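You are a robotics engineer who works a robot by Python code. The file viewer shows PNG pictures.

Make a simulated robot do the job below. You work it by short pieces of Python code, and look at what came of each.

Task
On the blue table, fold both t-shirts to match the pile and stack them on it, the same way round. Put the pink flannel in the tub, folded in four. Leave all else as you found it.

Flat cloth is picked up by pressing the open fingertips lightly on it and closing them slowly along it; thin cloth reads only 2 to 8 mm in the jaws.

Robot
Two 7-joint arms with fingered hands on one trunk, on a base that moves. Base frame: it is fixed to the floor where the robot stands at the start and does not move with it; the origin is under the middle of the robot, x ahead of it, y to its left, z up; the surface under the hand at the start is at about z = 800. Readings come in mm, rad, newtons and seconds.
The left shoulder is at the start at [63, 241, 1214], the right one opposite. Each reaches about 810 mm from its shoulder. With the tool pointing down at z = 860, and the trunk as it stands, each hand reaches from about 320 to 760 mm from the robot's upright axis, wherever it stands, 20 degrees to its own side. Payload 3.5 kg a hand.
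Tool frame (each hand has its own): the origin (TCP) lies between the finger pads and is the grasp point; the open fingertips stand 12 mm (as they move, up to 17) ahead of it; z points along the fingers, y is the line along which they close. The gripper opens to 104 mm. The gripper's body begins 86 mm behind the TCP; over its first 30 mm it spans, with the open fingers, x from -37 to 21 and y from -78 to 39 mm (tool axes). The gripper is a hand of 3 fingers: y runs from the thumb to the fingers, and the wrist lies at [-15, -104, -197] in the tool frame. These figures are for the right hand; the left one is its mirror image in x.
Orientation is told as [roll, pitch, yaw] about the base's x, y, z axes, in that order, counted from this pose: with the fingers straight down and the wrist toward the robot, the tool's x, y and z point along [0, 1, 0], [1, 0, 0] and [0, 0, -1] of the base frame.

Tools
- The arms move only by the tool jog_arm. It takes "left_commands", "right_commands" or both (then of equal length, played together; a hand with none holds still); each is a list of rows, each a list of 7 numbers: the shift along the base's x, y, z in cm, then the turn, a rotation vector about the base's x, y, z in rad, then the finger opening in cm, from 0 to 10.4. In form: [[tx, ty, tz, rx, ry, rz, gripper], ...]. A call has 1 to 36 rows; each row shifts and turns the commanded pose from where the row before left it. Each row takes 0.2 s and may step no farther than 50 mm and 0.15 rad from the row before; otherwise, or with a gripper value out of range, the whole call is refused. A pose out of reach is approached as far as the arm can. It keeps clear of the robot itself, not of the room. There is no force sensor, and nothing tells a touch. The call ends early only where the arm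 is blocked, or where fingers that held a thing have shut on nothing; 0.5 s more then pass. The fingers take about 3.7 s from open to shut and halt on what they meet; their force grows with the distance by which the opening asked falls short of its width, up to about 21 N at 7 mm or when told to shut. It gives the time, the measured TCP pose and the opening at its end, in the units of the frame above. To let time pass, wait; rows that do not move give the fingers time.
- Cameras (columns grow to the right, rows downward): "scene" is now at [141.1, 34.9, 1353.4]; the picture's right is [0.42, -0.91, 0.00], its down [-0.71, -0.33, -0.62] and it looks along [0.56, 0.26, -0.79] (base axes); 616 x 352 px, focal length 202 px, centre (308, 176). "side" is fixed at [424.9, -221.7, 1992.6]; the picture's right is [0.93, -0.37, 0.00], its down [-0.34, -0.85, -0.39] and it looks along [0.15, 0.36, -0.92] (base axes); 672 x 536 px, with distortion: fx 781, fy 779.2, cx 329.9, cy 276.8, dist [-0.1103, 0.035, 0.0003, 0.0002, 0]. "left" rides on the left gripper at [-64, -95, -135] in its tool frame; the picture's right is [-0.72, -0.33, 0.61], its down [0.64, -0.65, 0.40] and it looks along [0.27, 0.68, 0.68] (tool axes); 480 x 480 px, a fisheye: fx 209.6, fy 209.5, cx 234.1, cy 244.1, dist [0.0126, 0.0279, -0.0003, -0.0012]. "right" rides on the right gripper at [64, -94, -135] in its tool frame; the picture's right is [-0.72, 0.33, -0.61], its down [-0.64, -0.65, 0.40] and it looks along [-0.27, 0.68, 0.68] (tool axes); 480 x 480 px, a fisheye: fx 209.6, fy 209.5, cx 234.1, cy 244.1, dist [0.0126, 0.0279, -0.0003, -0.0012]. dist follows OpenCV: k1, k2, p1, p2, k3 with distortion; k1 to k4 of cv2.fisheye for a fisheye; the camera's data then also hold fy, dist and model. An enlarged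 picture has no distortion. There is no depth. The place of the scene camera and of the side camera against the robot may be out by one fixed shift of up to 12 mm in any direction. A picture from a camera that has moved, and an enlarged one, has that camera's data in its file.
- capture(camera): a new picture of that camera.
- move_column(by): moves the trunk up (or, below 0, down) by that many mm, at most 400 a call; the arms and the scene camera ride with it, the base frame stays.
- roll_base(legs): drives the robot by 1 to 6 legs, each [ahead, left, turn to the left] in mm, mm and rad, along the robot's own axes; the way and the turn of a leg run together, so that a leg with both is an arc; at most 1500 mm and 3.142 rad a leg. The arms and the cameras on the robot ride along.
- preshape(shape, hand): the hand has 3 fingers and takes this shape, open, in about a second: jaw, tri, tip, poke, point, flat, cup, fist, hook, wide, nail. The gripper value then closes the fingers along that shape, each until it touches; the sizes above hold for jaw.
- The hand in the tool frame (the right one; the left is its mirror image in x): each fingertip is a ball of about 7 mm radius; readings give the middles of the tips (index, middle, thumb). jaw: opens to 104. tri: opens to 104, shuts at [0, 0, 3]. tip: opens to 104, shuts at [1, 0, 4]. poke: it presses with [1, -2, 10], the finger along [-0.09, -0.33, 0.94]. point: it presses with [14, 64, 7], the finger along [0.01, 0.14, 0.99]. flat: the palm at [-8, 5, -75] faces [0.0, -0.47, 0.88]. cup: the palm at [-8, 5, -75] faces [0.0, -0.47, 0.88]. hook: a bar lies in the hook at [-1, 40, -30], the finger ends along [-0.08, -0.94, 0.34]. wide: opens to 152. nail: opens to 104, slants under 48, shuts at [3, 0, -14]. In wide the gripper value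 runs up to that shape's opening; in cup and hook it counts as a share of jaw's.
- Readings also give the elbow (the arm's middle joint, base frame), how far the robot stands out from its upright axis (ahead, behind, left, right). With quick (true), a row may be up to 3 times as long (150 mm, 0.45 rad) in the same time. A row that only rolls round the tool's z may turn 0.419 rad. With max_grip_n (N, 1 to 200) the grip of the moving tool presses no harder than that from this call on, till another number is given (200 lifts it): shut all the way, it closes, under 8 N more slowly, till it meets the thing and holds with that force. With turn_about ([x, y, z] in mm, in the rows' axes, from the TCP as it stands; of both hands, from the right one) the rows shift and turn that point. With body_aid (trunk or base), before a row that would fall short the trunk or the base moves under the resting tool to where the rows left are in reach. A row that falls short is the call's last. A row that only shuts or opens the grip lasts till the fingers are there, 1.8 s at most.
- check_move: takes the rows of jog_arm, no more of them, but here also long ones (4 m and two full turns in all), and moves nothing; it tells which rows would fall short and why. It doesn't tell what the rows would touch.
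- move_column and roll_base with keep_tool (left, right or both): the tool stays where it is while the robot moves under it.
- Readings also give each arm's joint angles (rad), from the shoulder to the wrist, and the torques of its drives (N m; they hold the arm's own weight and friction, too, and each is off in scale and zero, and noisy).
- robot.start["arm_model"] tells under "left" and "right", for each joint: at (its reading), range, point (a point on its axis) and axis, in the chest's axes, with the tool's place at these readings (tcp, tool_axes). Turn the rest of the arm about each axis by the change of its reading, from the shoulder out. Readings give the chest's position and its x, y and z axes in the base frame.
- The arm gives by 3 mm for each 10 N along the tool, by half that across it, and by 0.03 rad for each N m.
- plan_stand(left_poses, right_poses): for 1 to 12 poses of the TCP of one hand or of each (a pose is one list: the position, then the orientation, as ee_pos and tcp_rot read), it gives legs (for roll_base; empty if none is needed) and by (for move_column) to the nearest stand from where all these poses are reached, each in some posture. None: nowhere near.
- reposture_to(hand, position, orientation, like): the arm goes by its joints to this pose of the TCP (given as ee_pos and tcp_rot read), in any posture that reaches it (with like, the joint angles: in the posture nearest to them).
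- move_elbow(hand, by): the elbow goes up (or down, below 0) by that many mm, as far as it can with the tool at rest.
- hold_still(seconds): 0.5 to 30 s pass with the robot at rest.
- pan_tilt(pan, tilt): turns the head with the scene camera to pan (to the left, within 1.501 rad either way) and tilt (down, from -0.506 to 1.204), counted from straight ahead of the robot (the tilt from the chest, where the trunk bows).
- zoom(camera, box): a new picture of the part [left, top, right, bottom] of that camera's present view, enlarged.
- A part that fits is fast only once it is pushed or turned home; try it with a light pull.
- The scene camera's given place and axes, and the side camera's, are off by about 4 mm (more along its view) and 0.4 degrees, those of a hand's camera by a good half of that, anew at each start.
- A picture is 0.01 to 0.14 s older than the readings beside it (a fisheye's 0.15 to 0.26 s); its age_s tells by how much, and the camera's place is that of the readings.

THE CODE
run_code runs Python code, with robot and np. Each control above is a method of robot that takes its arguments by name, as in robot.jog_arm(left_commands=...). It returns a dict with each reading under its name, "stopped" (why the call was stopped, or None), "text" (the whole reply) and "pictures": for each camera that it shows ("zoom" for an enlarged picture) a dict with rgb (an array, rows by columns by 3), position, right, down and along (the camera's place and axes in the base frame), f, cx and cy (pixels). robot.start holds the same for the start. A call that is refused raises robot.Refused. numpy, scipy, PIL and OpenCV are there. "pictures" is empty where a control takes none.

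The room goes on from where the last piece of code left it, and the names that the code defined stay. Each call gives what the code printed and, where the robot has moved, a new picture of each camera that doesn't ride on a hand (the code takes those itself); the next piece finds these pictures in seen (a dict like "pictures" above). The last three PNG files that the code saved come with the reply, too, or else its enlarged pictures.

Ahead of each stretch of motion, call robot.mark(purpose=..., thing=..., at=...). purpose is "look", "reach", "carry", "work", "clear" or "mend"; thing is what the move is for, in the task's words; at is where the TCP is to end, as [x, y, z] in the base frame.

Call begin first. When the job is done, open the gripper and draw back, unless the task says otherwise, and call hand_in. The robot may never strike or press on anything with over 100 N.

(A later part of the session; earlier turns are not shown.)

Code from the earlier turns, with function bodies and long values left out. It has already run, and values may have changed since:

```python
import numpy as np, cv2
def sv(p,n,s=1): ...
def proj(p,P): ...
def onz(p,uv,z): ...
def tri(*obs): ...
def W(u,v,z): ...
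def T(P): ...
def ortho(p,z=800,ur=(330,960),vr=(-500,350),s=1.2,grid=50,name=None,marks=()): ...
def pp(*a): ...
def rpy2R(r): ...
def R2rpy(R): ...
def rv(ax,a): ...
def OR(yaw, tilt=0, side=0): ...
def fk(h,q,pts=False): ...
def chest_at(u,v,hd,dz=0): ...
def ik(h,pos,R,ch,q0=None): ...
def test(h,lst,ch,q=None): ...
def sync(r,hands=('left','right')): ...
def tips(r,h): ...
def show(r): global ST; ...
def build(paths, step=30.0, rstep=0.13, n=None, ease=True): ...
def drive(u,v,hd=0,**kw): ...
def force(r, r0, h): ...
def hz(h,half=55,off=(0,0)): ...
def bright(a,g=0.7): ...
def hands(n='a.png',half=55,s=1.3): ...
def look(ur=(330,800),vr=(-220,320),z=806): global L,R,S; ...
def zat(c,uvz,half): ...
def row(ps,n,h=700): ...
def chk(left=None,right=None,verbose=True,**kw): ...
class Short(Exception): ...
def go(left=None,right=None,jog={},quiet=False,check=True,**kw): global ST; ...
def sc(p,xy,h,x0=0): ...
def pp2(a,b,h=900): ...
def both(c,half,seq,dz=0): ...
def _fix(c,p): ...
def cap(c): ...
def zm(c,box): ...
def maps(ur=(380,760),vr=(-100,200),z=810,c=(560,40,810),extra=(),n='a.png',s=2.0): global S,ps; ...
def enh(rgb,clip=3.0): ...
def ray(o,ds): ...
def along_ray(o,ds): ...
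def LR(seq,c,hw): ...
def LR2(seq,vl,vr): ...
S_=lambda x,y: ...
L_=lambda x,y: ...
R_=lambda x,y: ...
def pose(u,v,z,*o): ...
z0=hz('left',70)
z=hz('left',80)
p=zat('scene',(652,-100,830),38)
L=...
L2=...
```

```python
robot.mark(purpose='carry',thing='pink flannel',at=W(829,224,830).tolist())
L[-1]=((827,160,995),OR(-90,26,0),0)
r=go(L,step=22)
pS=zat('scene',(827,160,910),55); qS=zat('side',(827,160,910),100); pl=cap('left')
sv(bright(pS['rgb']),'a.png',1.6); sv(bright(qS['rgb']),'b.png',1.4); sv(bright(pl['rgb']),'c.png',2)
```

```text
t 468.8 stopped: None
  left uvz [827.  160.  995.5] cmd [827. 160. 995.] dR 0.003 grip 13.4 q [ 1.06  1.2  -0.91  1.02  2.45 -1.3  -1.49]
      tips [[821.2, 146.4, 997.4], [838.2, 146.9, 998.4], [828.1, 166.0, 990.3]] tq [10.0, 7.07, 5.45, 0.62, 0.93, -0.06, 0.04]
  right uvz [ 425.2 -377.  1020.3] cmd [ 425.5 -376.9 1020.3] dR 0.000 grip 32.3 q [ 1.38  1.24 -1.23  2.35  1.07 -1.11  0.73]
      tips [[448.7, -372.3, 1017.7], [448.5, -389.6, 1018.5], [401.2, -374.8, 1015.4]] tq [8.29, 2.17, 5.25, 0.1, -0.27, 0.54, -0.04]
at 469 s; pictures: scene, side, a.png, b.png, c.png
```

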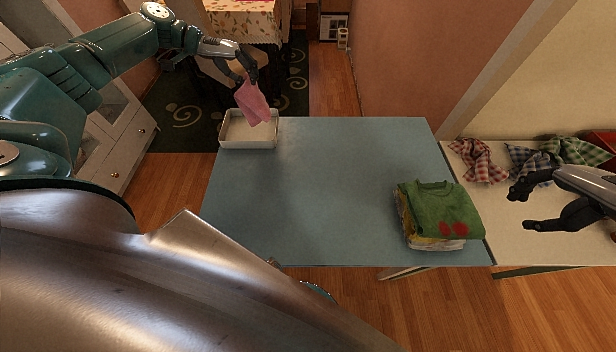

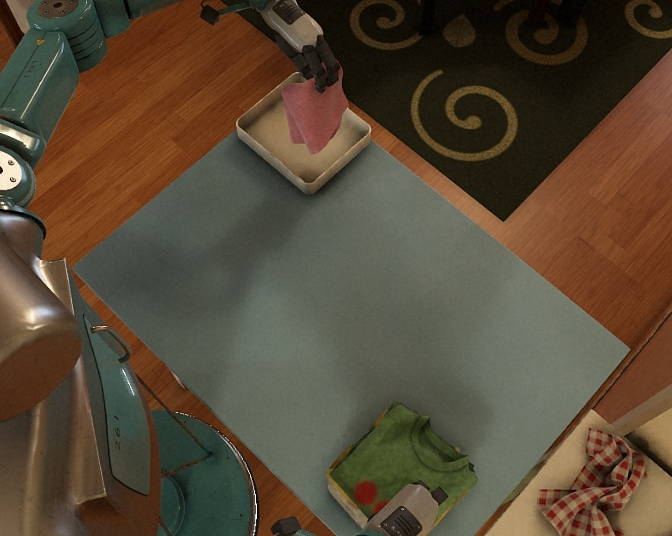

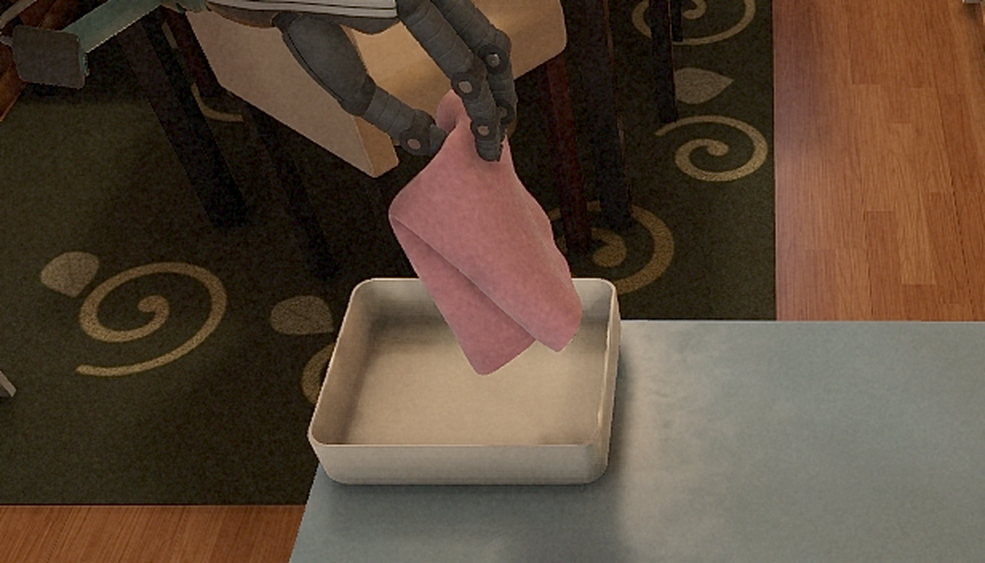

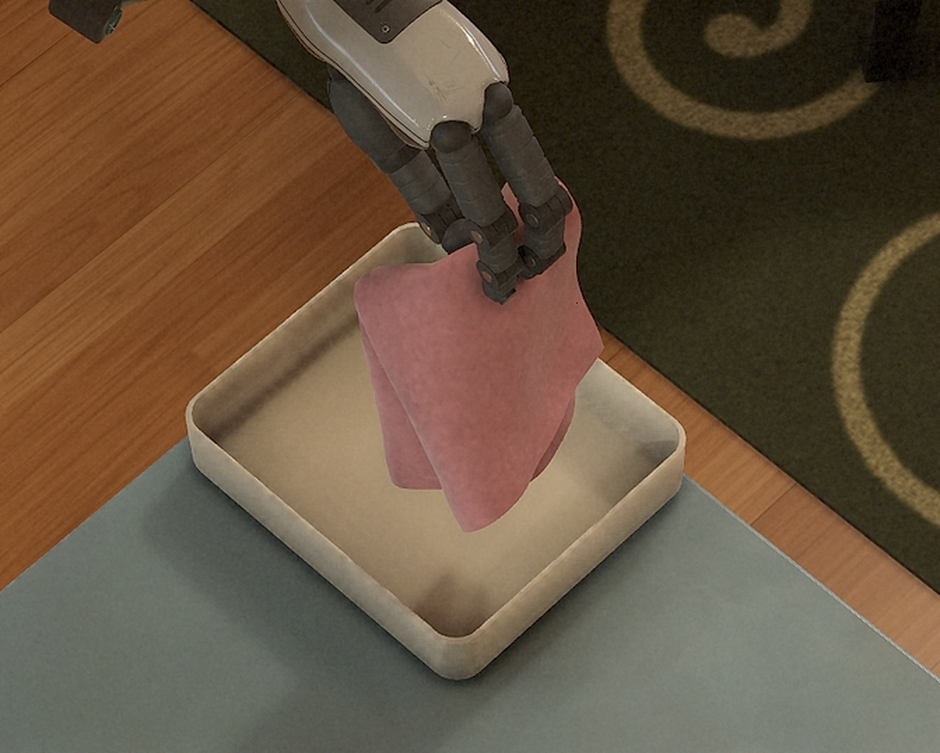

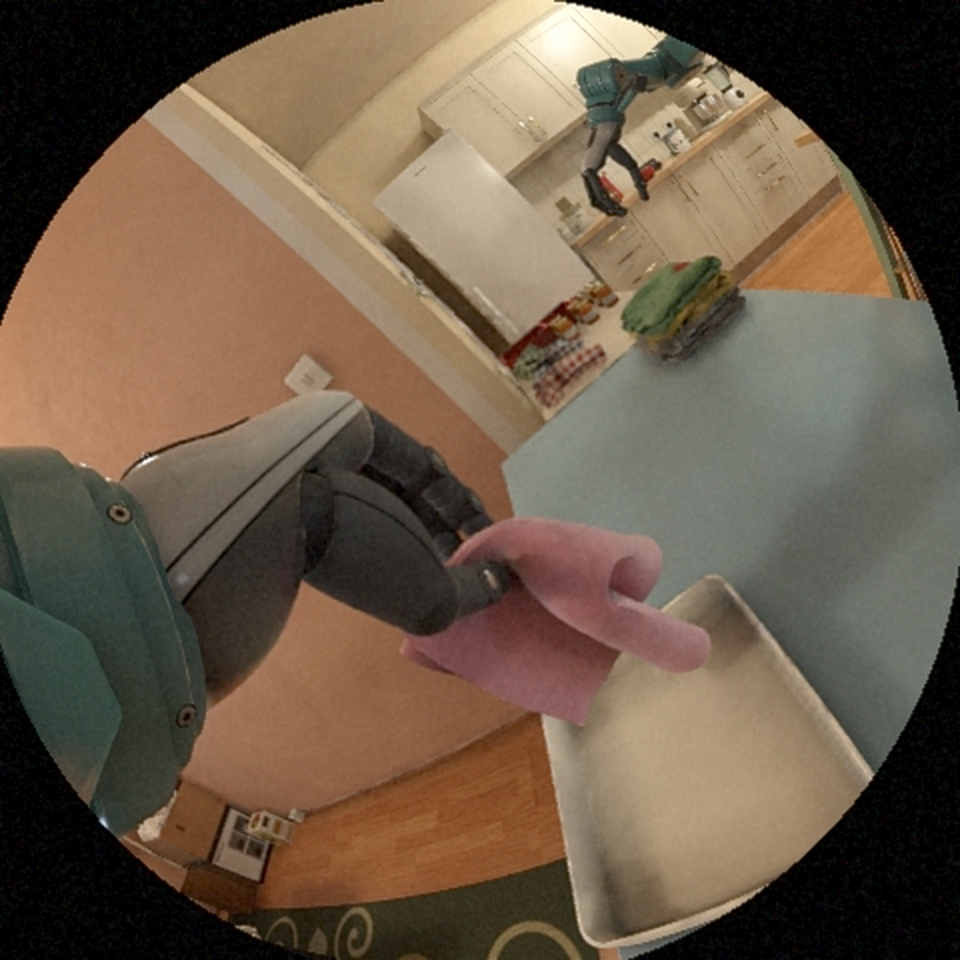

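```python
A=lambda x,y:(pS,(x/1.6,y/1.6)); B=lambda x,y:(qS,(x/1.4,y/1.4)); C=lambda x,y:(pl,(x/2,y/2))
print('lower half near corner'); pp(A(483,373),B(396,487),C(700,660))
print('upper half near corner'); pp(A(562,350),B(472,531),C(655,548)); pp(A(562,350),B(472,531))
print('crease near'); pp(A(390,212),B(356,292),C(615,590))
print('crease far'); pp(A(450,92),B(530,172),C(403,648))
print('top layer far corner'); pp(B(603,347),A(548,217))
print('bottom far corner');
for z in (870,880,890,900): print(z,T(onz(pl,(585/2,724/2),z)).round())
print('tub near-right rim corner'); pp(A(603,440),B(462,640),C(712,577))
print('tub far-left rim corner'); pp(A(358,282),B(408,224),C(594,944))
print('tub near-left rim corner'); pp(A(311,440),B(188,412))
print('tub far-right rim corner'); pp(A(615,281),B(683,436))
```

```text
lower half near corner
[784.3 169.4 869.2] [3.9 4.2 1. ]
upper half near corner
[770.8 110.9 904.5] [2.6 3.7 2.4]
[776.8 113.2 898.2] [2.3 2.3]
crease near
[789.6 196.1 981. ] [5.4 3.7 5.7]
crease far
[877.4 173.5 999.2] [4.2 0.8 3.7]
top layer far corner
[877.2 129.  919.4] [2.4 2.4]
bottom far corner
870 [861. 166. 870.]
880 [856. 173. 880.]
890 [852. 179. 890.]
900 [847. 186. 900.]
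tub near-right rim corner
[753.8  98.7 841. ] [3.8 1.9 5.2]
tub far-left rim corner
[900.5 282.3 847. ] [3.1 2.8 3.3]
tub near-left rim corner
[752.4 280.7 845.4] [2.5 2.5]
tub far-right rim corner
[903.9  98.8 848.3] [0.1 0.1]
at 469 s; pictures: none, as the robot has not moved
```

```python
L=[((830,132,962),OR(-90,28,0),0),((830,122,935),OR(-90,28,0),0),((830,145,923),OR(-90,27,0),0),((830,178,912),OR(-90,25,0),0),((830,206,895),OR(-90,22,0),0)]
r=go(L,step=11)
pS=zat('scene',(827,190,860),42); qS=zat('side',(827,190,860),85); z=hz('left',110,off=(20,30))
sv(bright(pS['rgb']),'a.png',1.6); sv(bright(qS['rgb']),'b.png',1.4); sv(bright(z['rgb']),'c.png',1.7)
```

```text
t 473.3 stopped: None
  left uvz [830.1 205.8 895.7] cmd [830. 206. 895.] dR 0.003 grip 13.2 q [ 0.96  1.05 -0.88  0.67  2.39 -1.41 -1.76]
      tips [[824.3, 192.2, 896.7], [841.3, 192.5, 897.7], [831.1, 212.2, 890.9]] tq [10.95, 7.56, 3.85, 0.81, 0.87, -0.29, 0.02]
  right uvz [ 425.4 -376.9 1020.3] cmd [ 425.5 -376.9 1020.3] dR 0.000 grip 32.3 q [ 1.38  1.24 -1.23  2.35  1.07 -1.11  0.73]
      tips [[448.8, -372.2, 1017.7], [448.6, -389.5, 1018.5], [401.4, -374.8, 1015.4]] tq [8.06, 2.46, 5.25, 0.03, -0.28, 0.55, -0.05]
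at 473 s; pictures: scene, side, a.png, b.png, c.png
```

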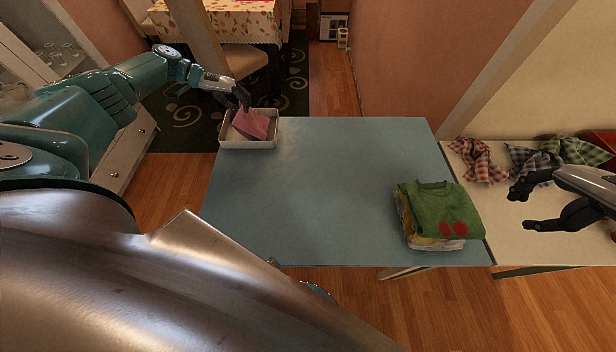

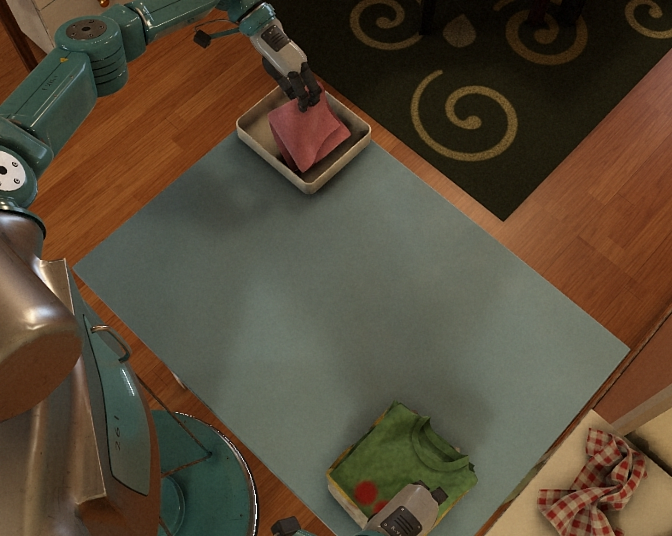

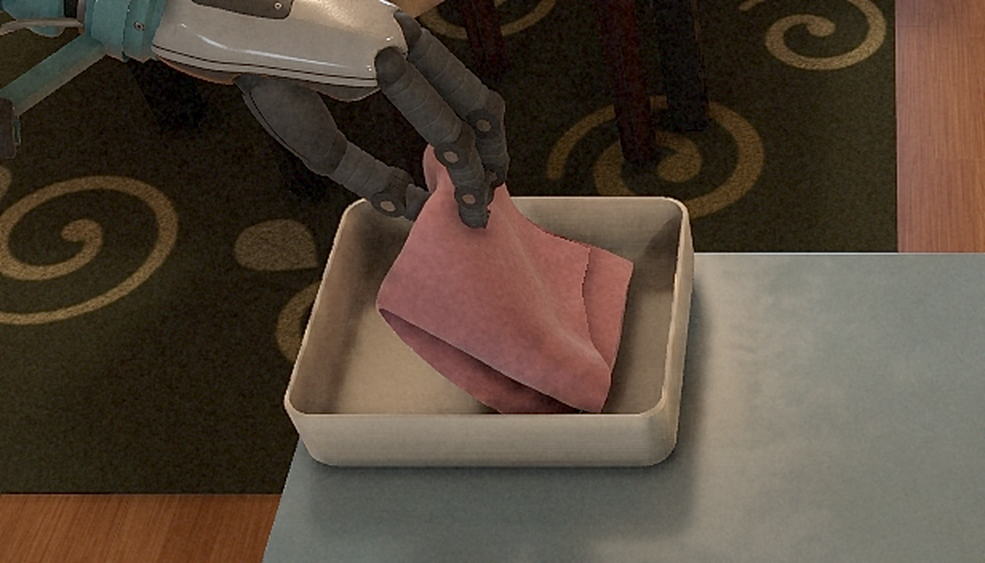

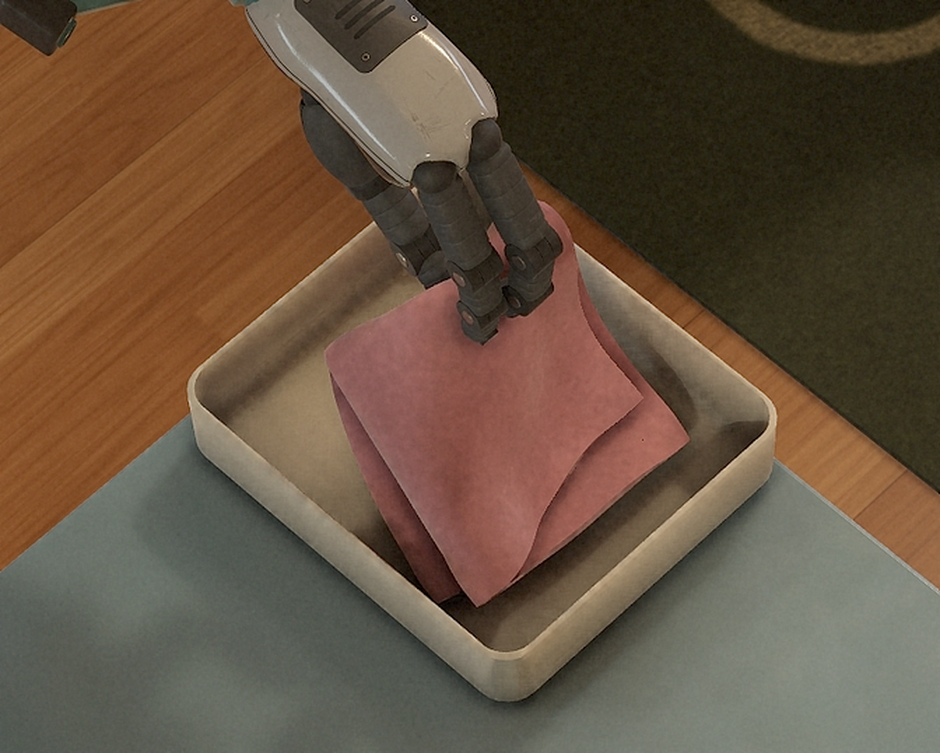

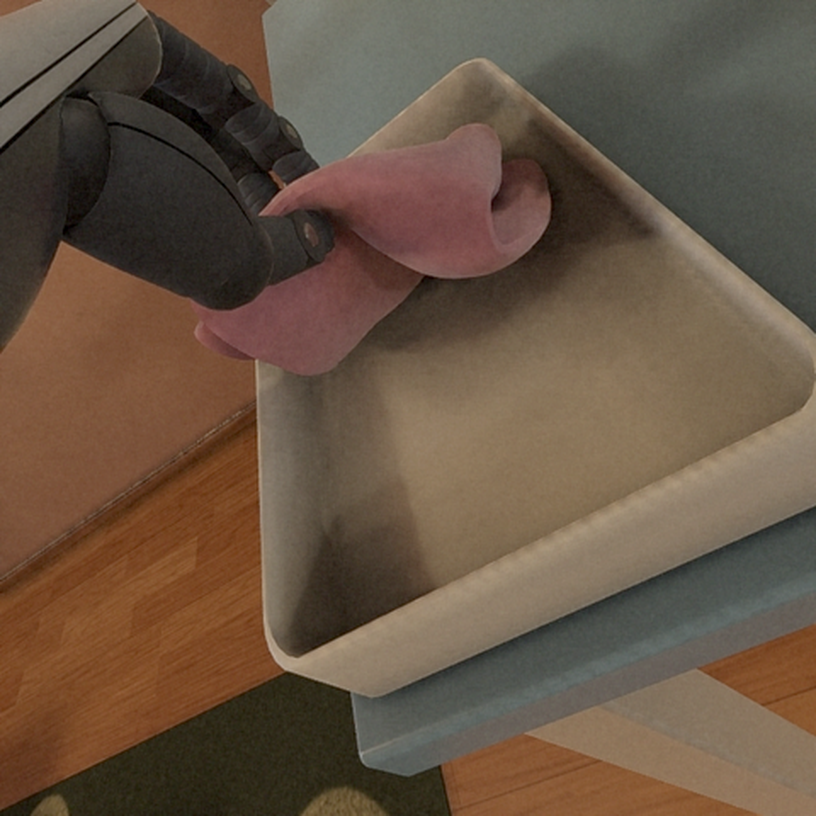

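```python
L=[((830,223,874),OR(-90,18,0),0),((830,231,851),OR(-90,13,0),0),((830,231,830),OR(-90,8,0),0)]
r=go(L,step=9)
pS=zat('scene',(827,190,840),40); qS=zat('side',(827,190,840),80); z=hz('left',100,off=(10,20))
sv(bright(pS['rgb']),'a.png',1.6); sv(bright(qS['rgb']),'b.png',1.4); sv(bright(z['rgb']),'c.png',1.7)
```

```text
t 475.9 stopped: None
  left uvz [829.8 230.5 831. ] cmd [830. 231. 830.] dR 0.003 grip 11.7 q [ 1.    1.   -1.04  0.58  2.25 -1.31 -1.78]
      tips [[823.6, 219.1, 828.5], [841.3, 219.7, 829.9], [829.2, 240.1, 827.6]] tq [10.22, 6.41, 3.3, -0.16, 0.56, -0.2, 0.0]
  right uvz [ 425.2 -376.8 1020.3] cmd [ 425.5 -376.9 1020.3] dR 0.002 grip 32.3 q [ 1.38  1.24 -1.23  2.35  1.07 -1.11  0.74]
      tips [[448.6, -372.1, 1017.7], [448.4, -389.5, 1018.4], [401.2, -374.7, 1015.4]] tq [8.61, 2.54, 5.13, 0.28, -0.29, 0.53, -0.04]
at 476 s; pictures: scene, side, a.png, b.png, c.png
```

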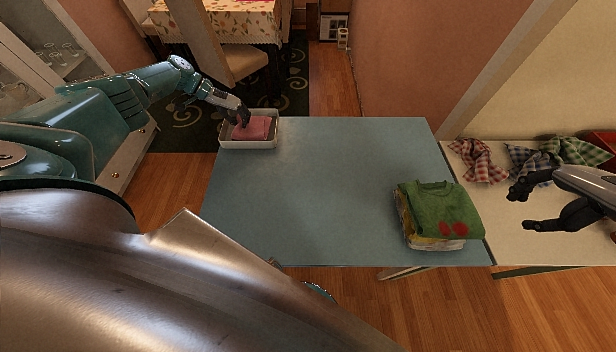

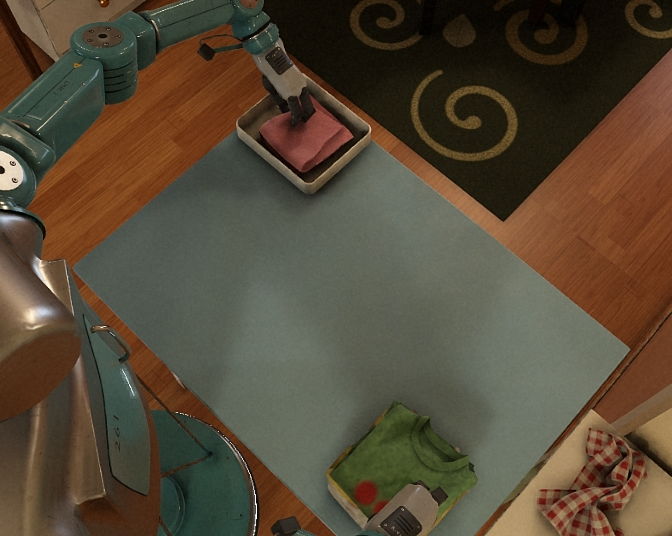

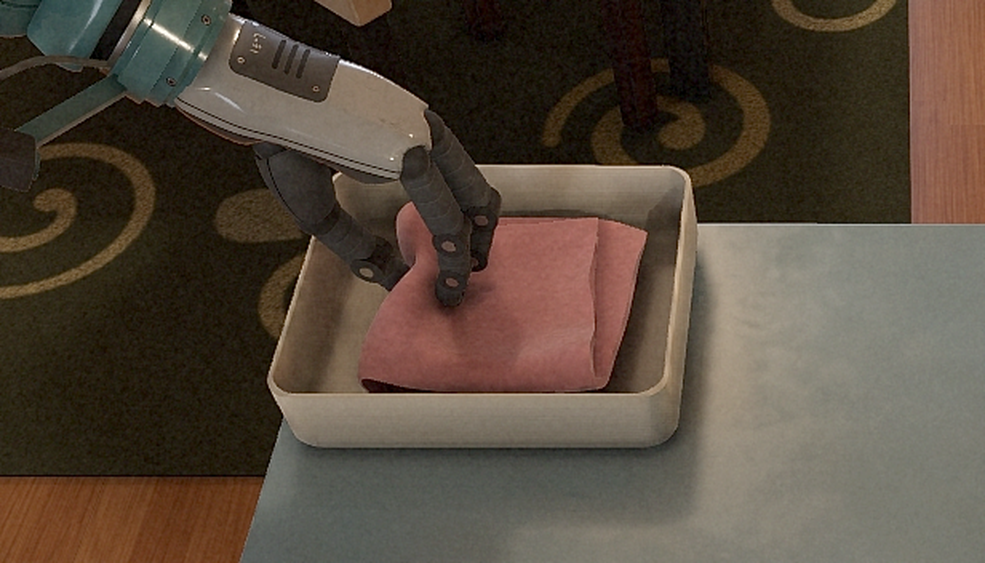

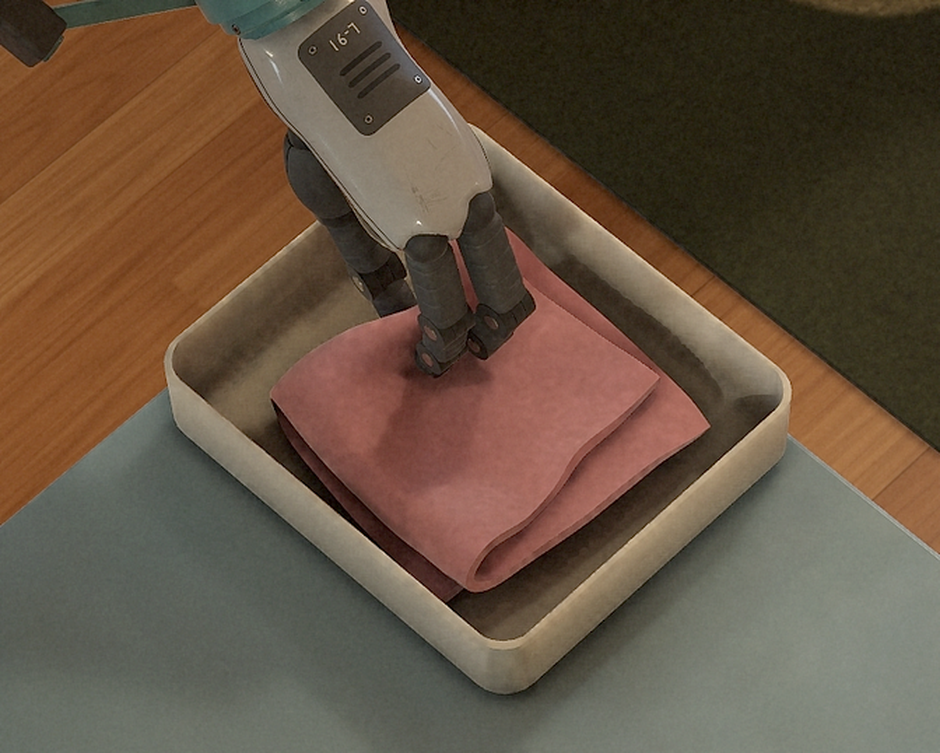

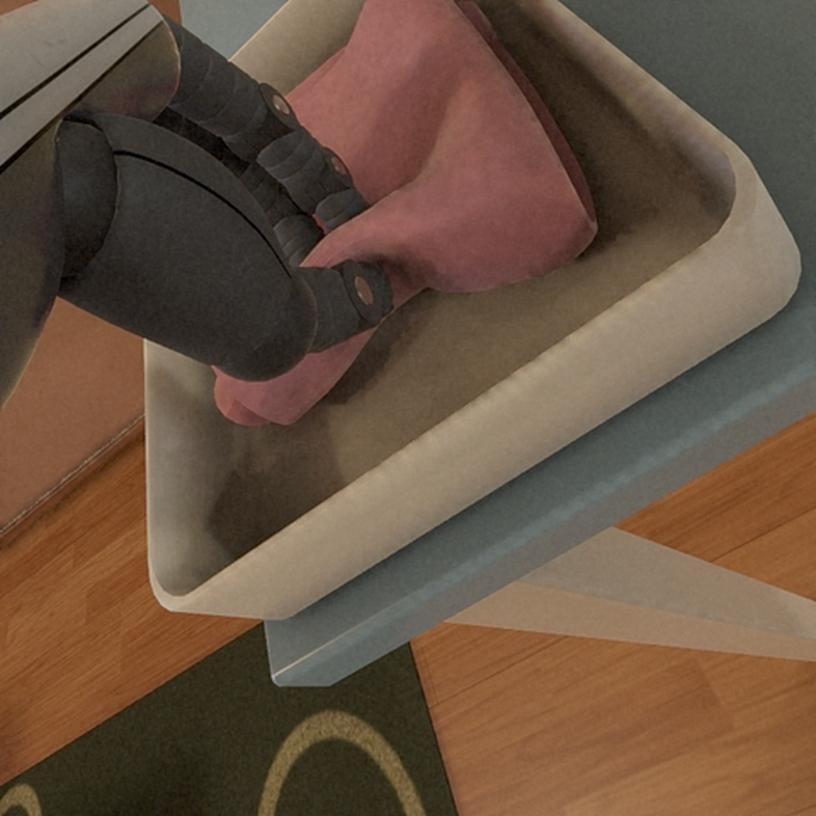

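```python
robot.mark(purpose='clear',thing='pink flannel',at=W(740,250,1000).tolist())
r=go(left=[((830,228,833),OR(-90,4,0),30)],n=5,ease=False,quiet=True)
r=go(left=[((830,231,858),OR(-90,2,0),36),((826,233,905),OR(-88,2,0),44)],step=10)
pS=zat('scene',(827,190,840),40); qS=zat('side',(827,190,840),80); z=hz('left',110,off=(20,30))
sv(bright(pS['rgb']),'a.png',1.6); sv(bright(qS['rgb']),'b.png',1.4); sv(bright(z['rgb']),'c.png',1.7)
```

```text
t 479.5 stopped: None
  left uvz [826.3 232.6 906. ] cmd [826. 233. 905.] dR 0.006 grip 42.7 q [ 1.08  1.21 -1.06  1.01  2.11 -1.25 -1.43]
      tips [[820.9, 202.7, 902.5], [838.0, 203.5, 903.3], [826.4, 262.4, 901.7]] tq [10.51, 7.28, 4.96, 0.15, 0.59, -0.1, 0.05]
  right uvz [ 425.3 -376.9 1020.3] cmd [ 425.5 -376.9 1020.3] dR 0.000 grip 32.3 q [ 1.38  1.24 -1.23  2.35  1.07 -1.11  0.74]
      tips [[448.7, -372.2, 1017.7], [448.5, -389.5, 1018.5], [401.3, -374.7, 1015.4]] tq [8.07, 2.55, 5.19, 0.25, -0.28, 0.53, -0.05]
at 480 s; pictures: scene, side, a.png, b.png, c.png
```

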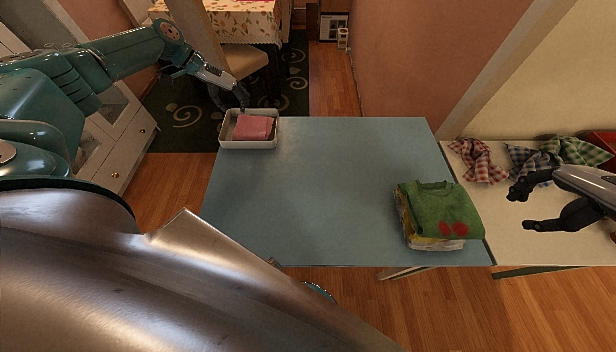

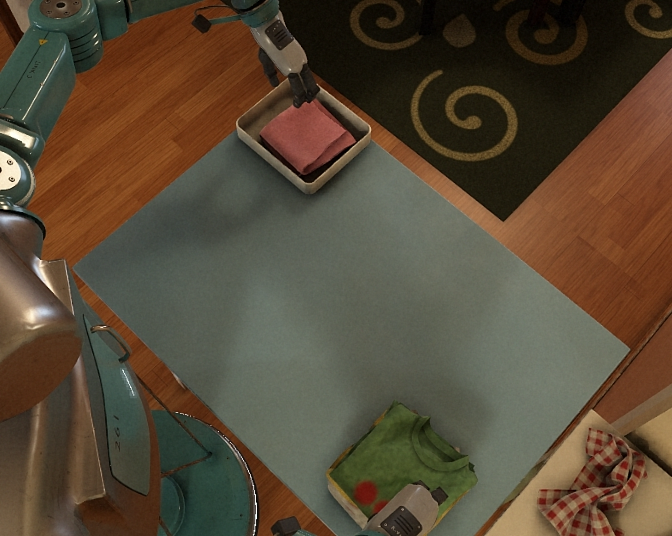

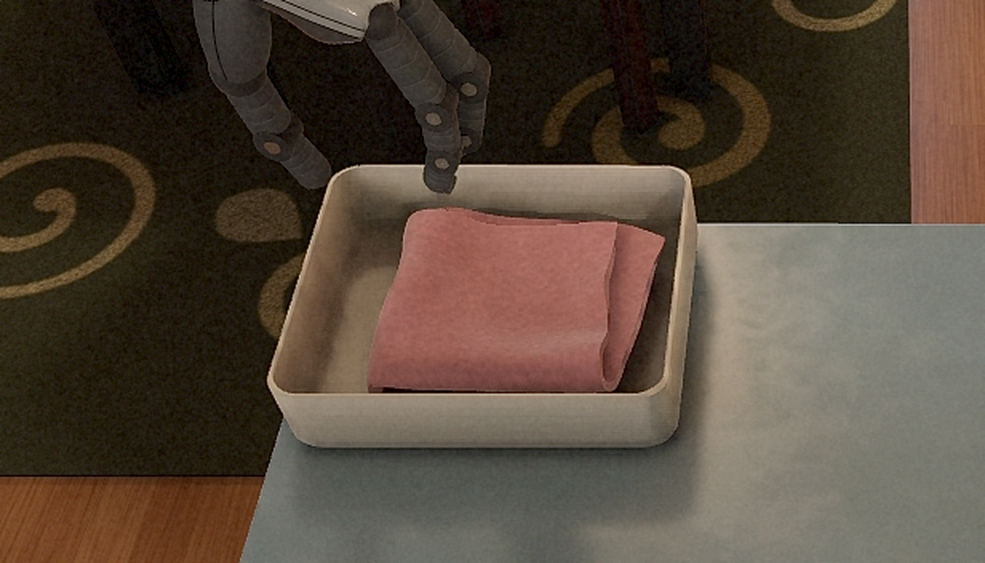

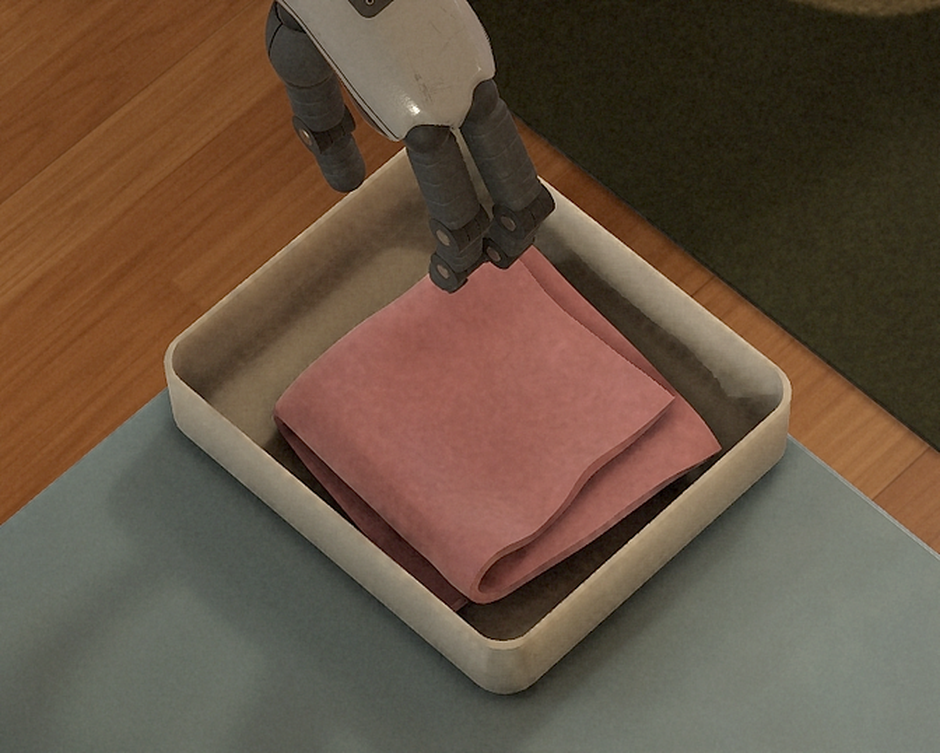

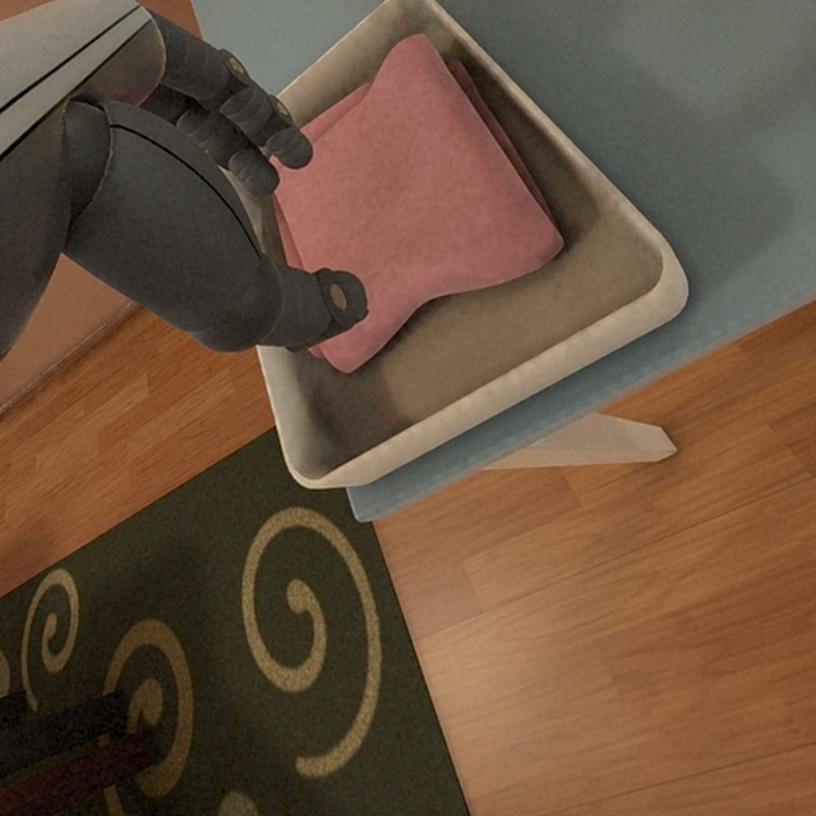

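```python
robot.mark(purpose='clear',thing='pink flannel',at=W(660,170,1030).tolist())
L=[((760,215,980),OR(-75,3,0),70),((660,170,1030),OR(-60,4,0),90)]
R=[((405,-410,1035),OR(-4,4,0),60),((380,-450,1050),OR(-6,4,0),90)]
if not chk(L,R,step=25): 
    R=[((425,-377,1020),OR(-3.6,4,0),60),((425,-377,1020),OR(-3.6,4,0),90)]
r=go(L,R,step=25)
a=zat('scene',(500,-340,870),50); b=zat('side',(500,-340,870),100); c=zat('side',(827,190,840),80)
sv(bright(a['rgb']),'a.png',1.6); sv(bright(b['rgb']),'b.png',1.4); sv(bright(c['rgb']),'c.png',1.2)
```

```text
11 rows: OK
t 482.2 stopped: None
  left uvz [ 659.5  169.9 1030.5] cmd [ 660.  170. 1030.] dR 0.006 grip 90.0 q [ 1.04  1.89 -1.02  2.3   1.74 -0.68 -0.11]
      tips [[680.4, 121.6, 1029.7], [694.6, 130.6, 1030.0], [633.1, 215.0, 1023.5]] tq [3.52, 5.44, 5.0, -1.17, 0.24, 0.53, -0.04]
  right uvz [ 379.9 -450.3 1049.9] cmd [ 380. -450. 1050.] dR 0.005 grip 92.8 q [ 1.39  1.5  -1.16  2.26  1.37 -1.    0.4 ]
      tips [[431.9, -450.2, 1049.9], [430.4, -466.0, 1049.8], [327.3, -444.8, 1042.7]] tq [6.21, 2.61, 5.53, -0.64, -0.01, 0.56, -0.07]
at 482 s; pictures: scene, side, a.png, b.png, c.png
```

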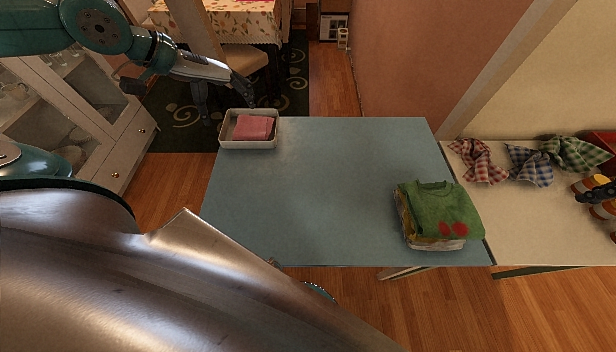

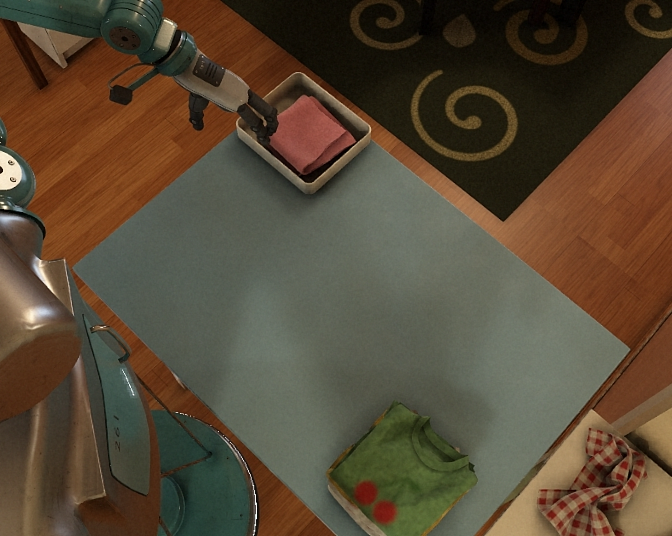

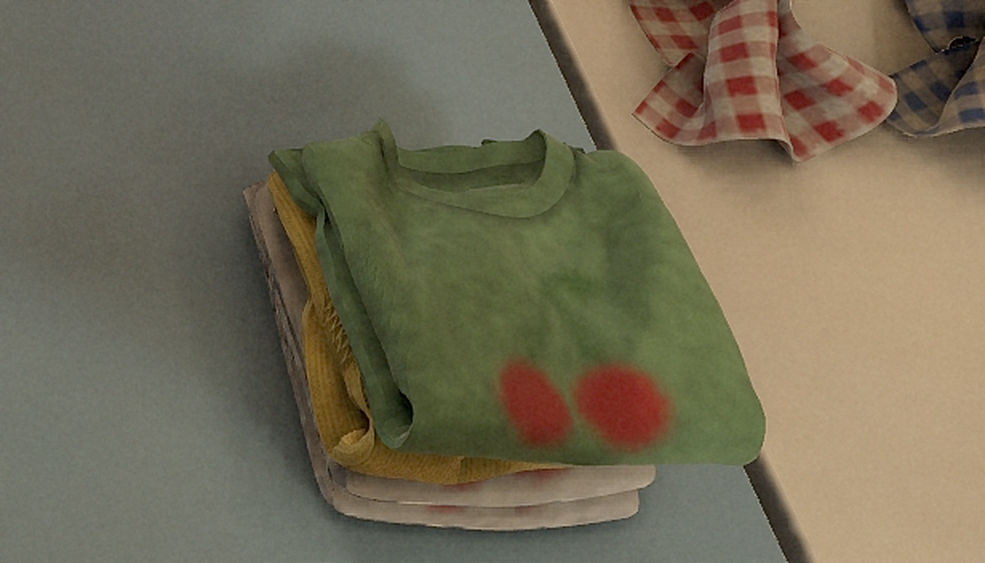

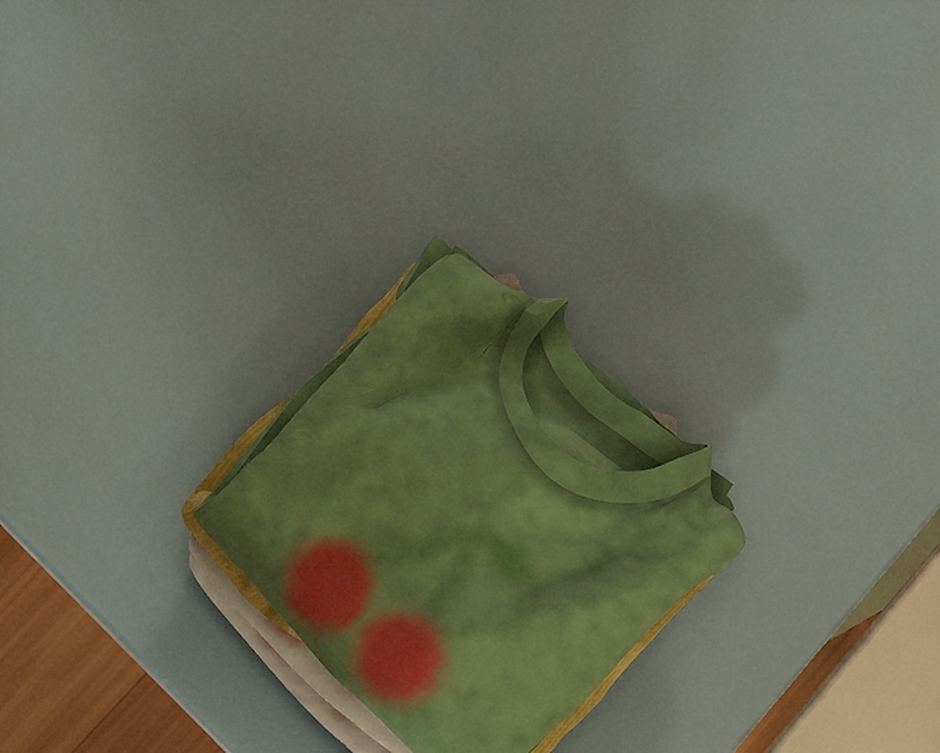

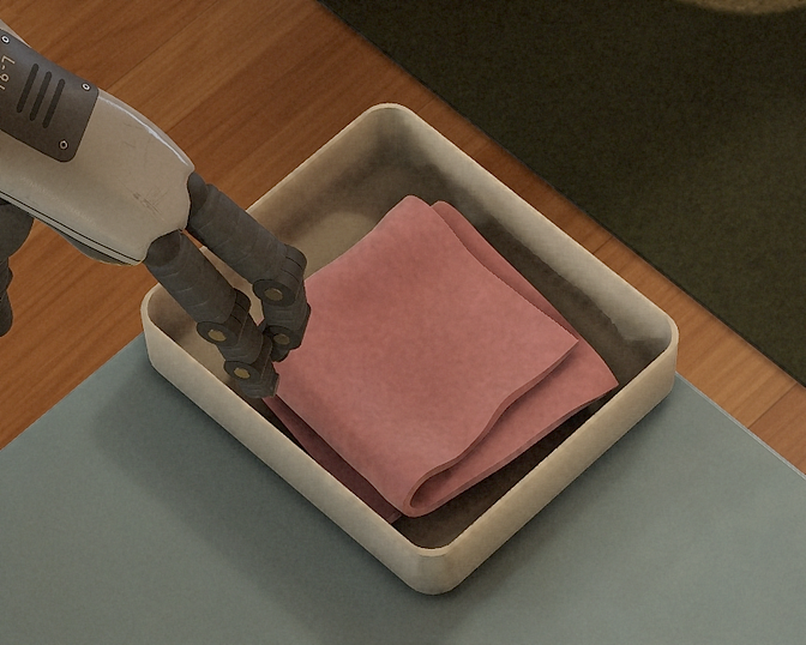

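```python
s0=robot.start['pictures']['side']; s1=cap('side')
sv(np.hstack([s0['rgb'],s1['rgb']]),'a.png',1.3)
```

```text
at 482 s; pictures: a.png
```

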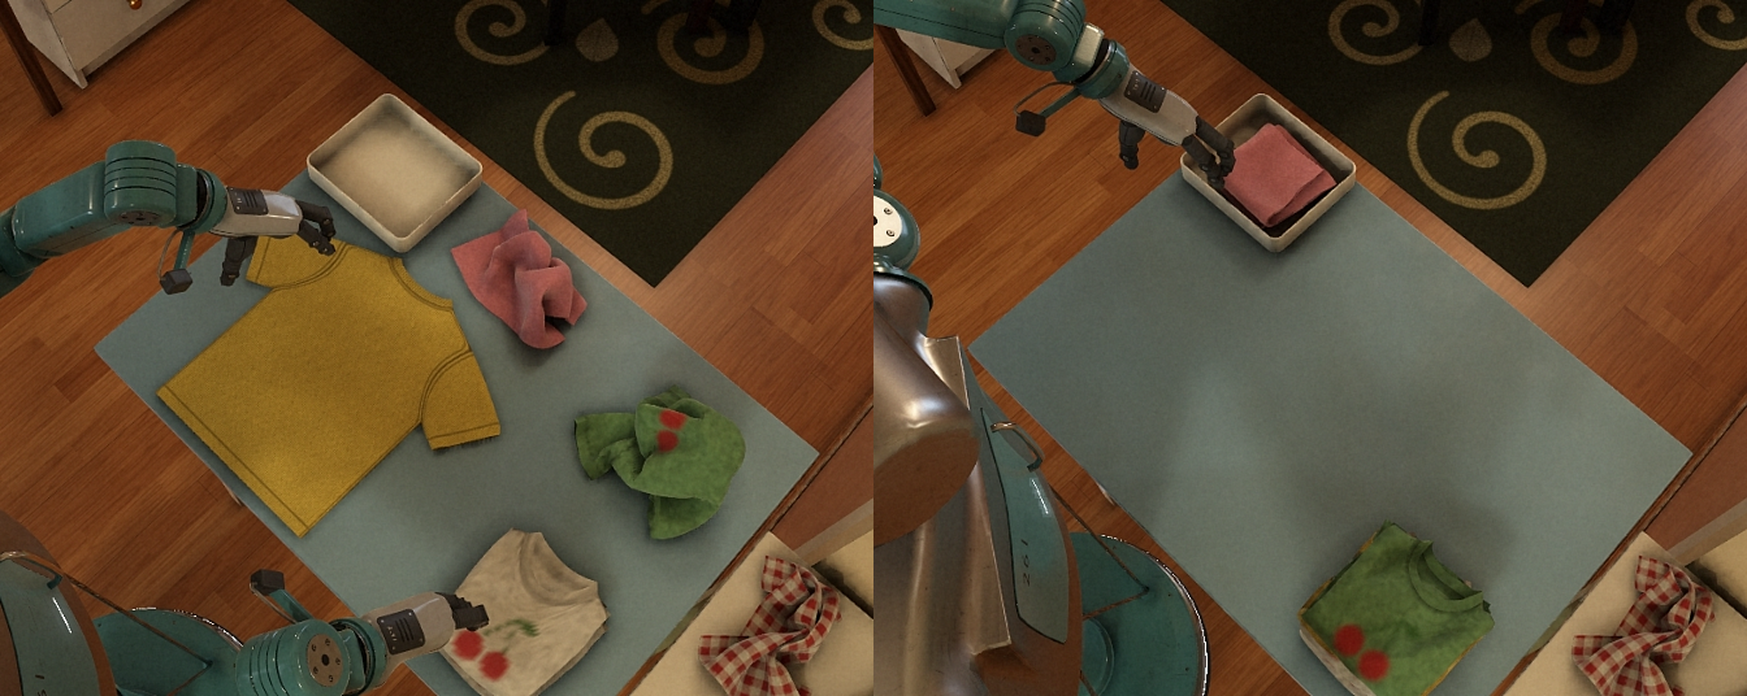

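Request:
hand_in()

```text
Handed in.
```

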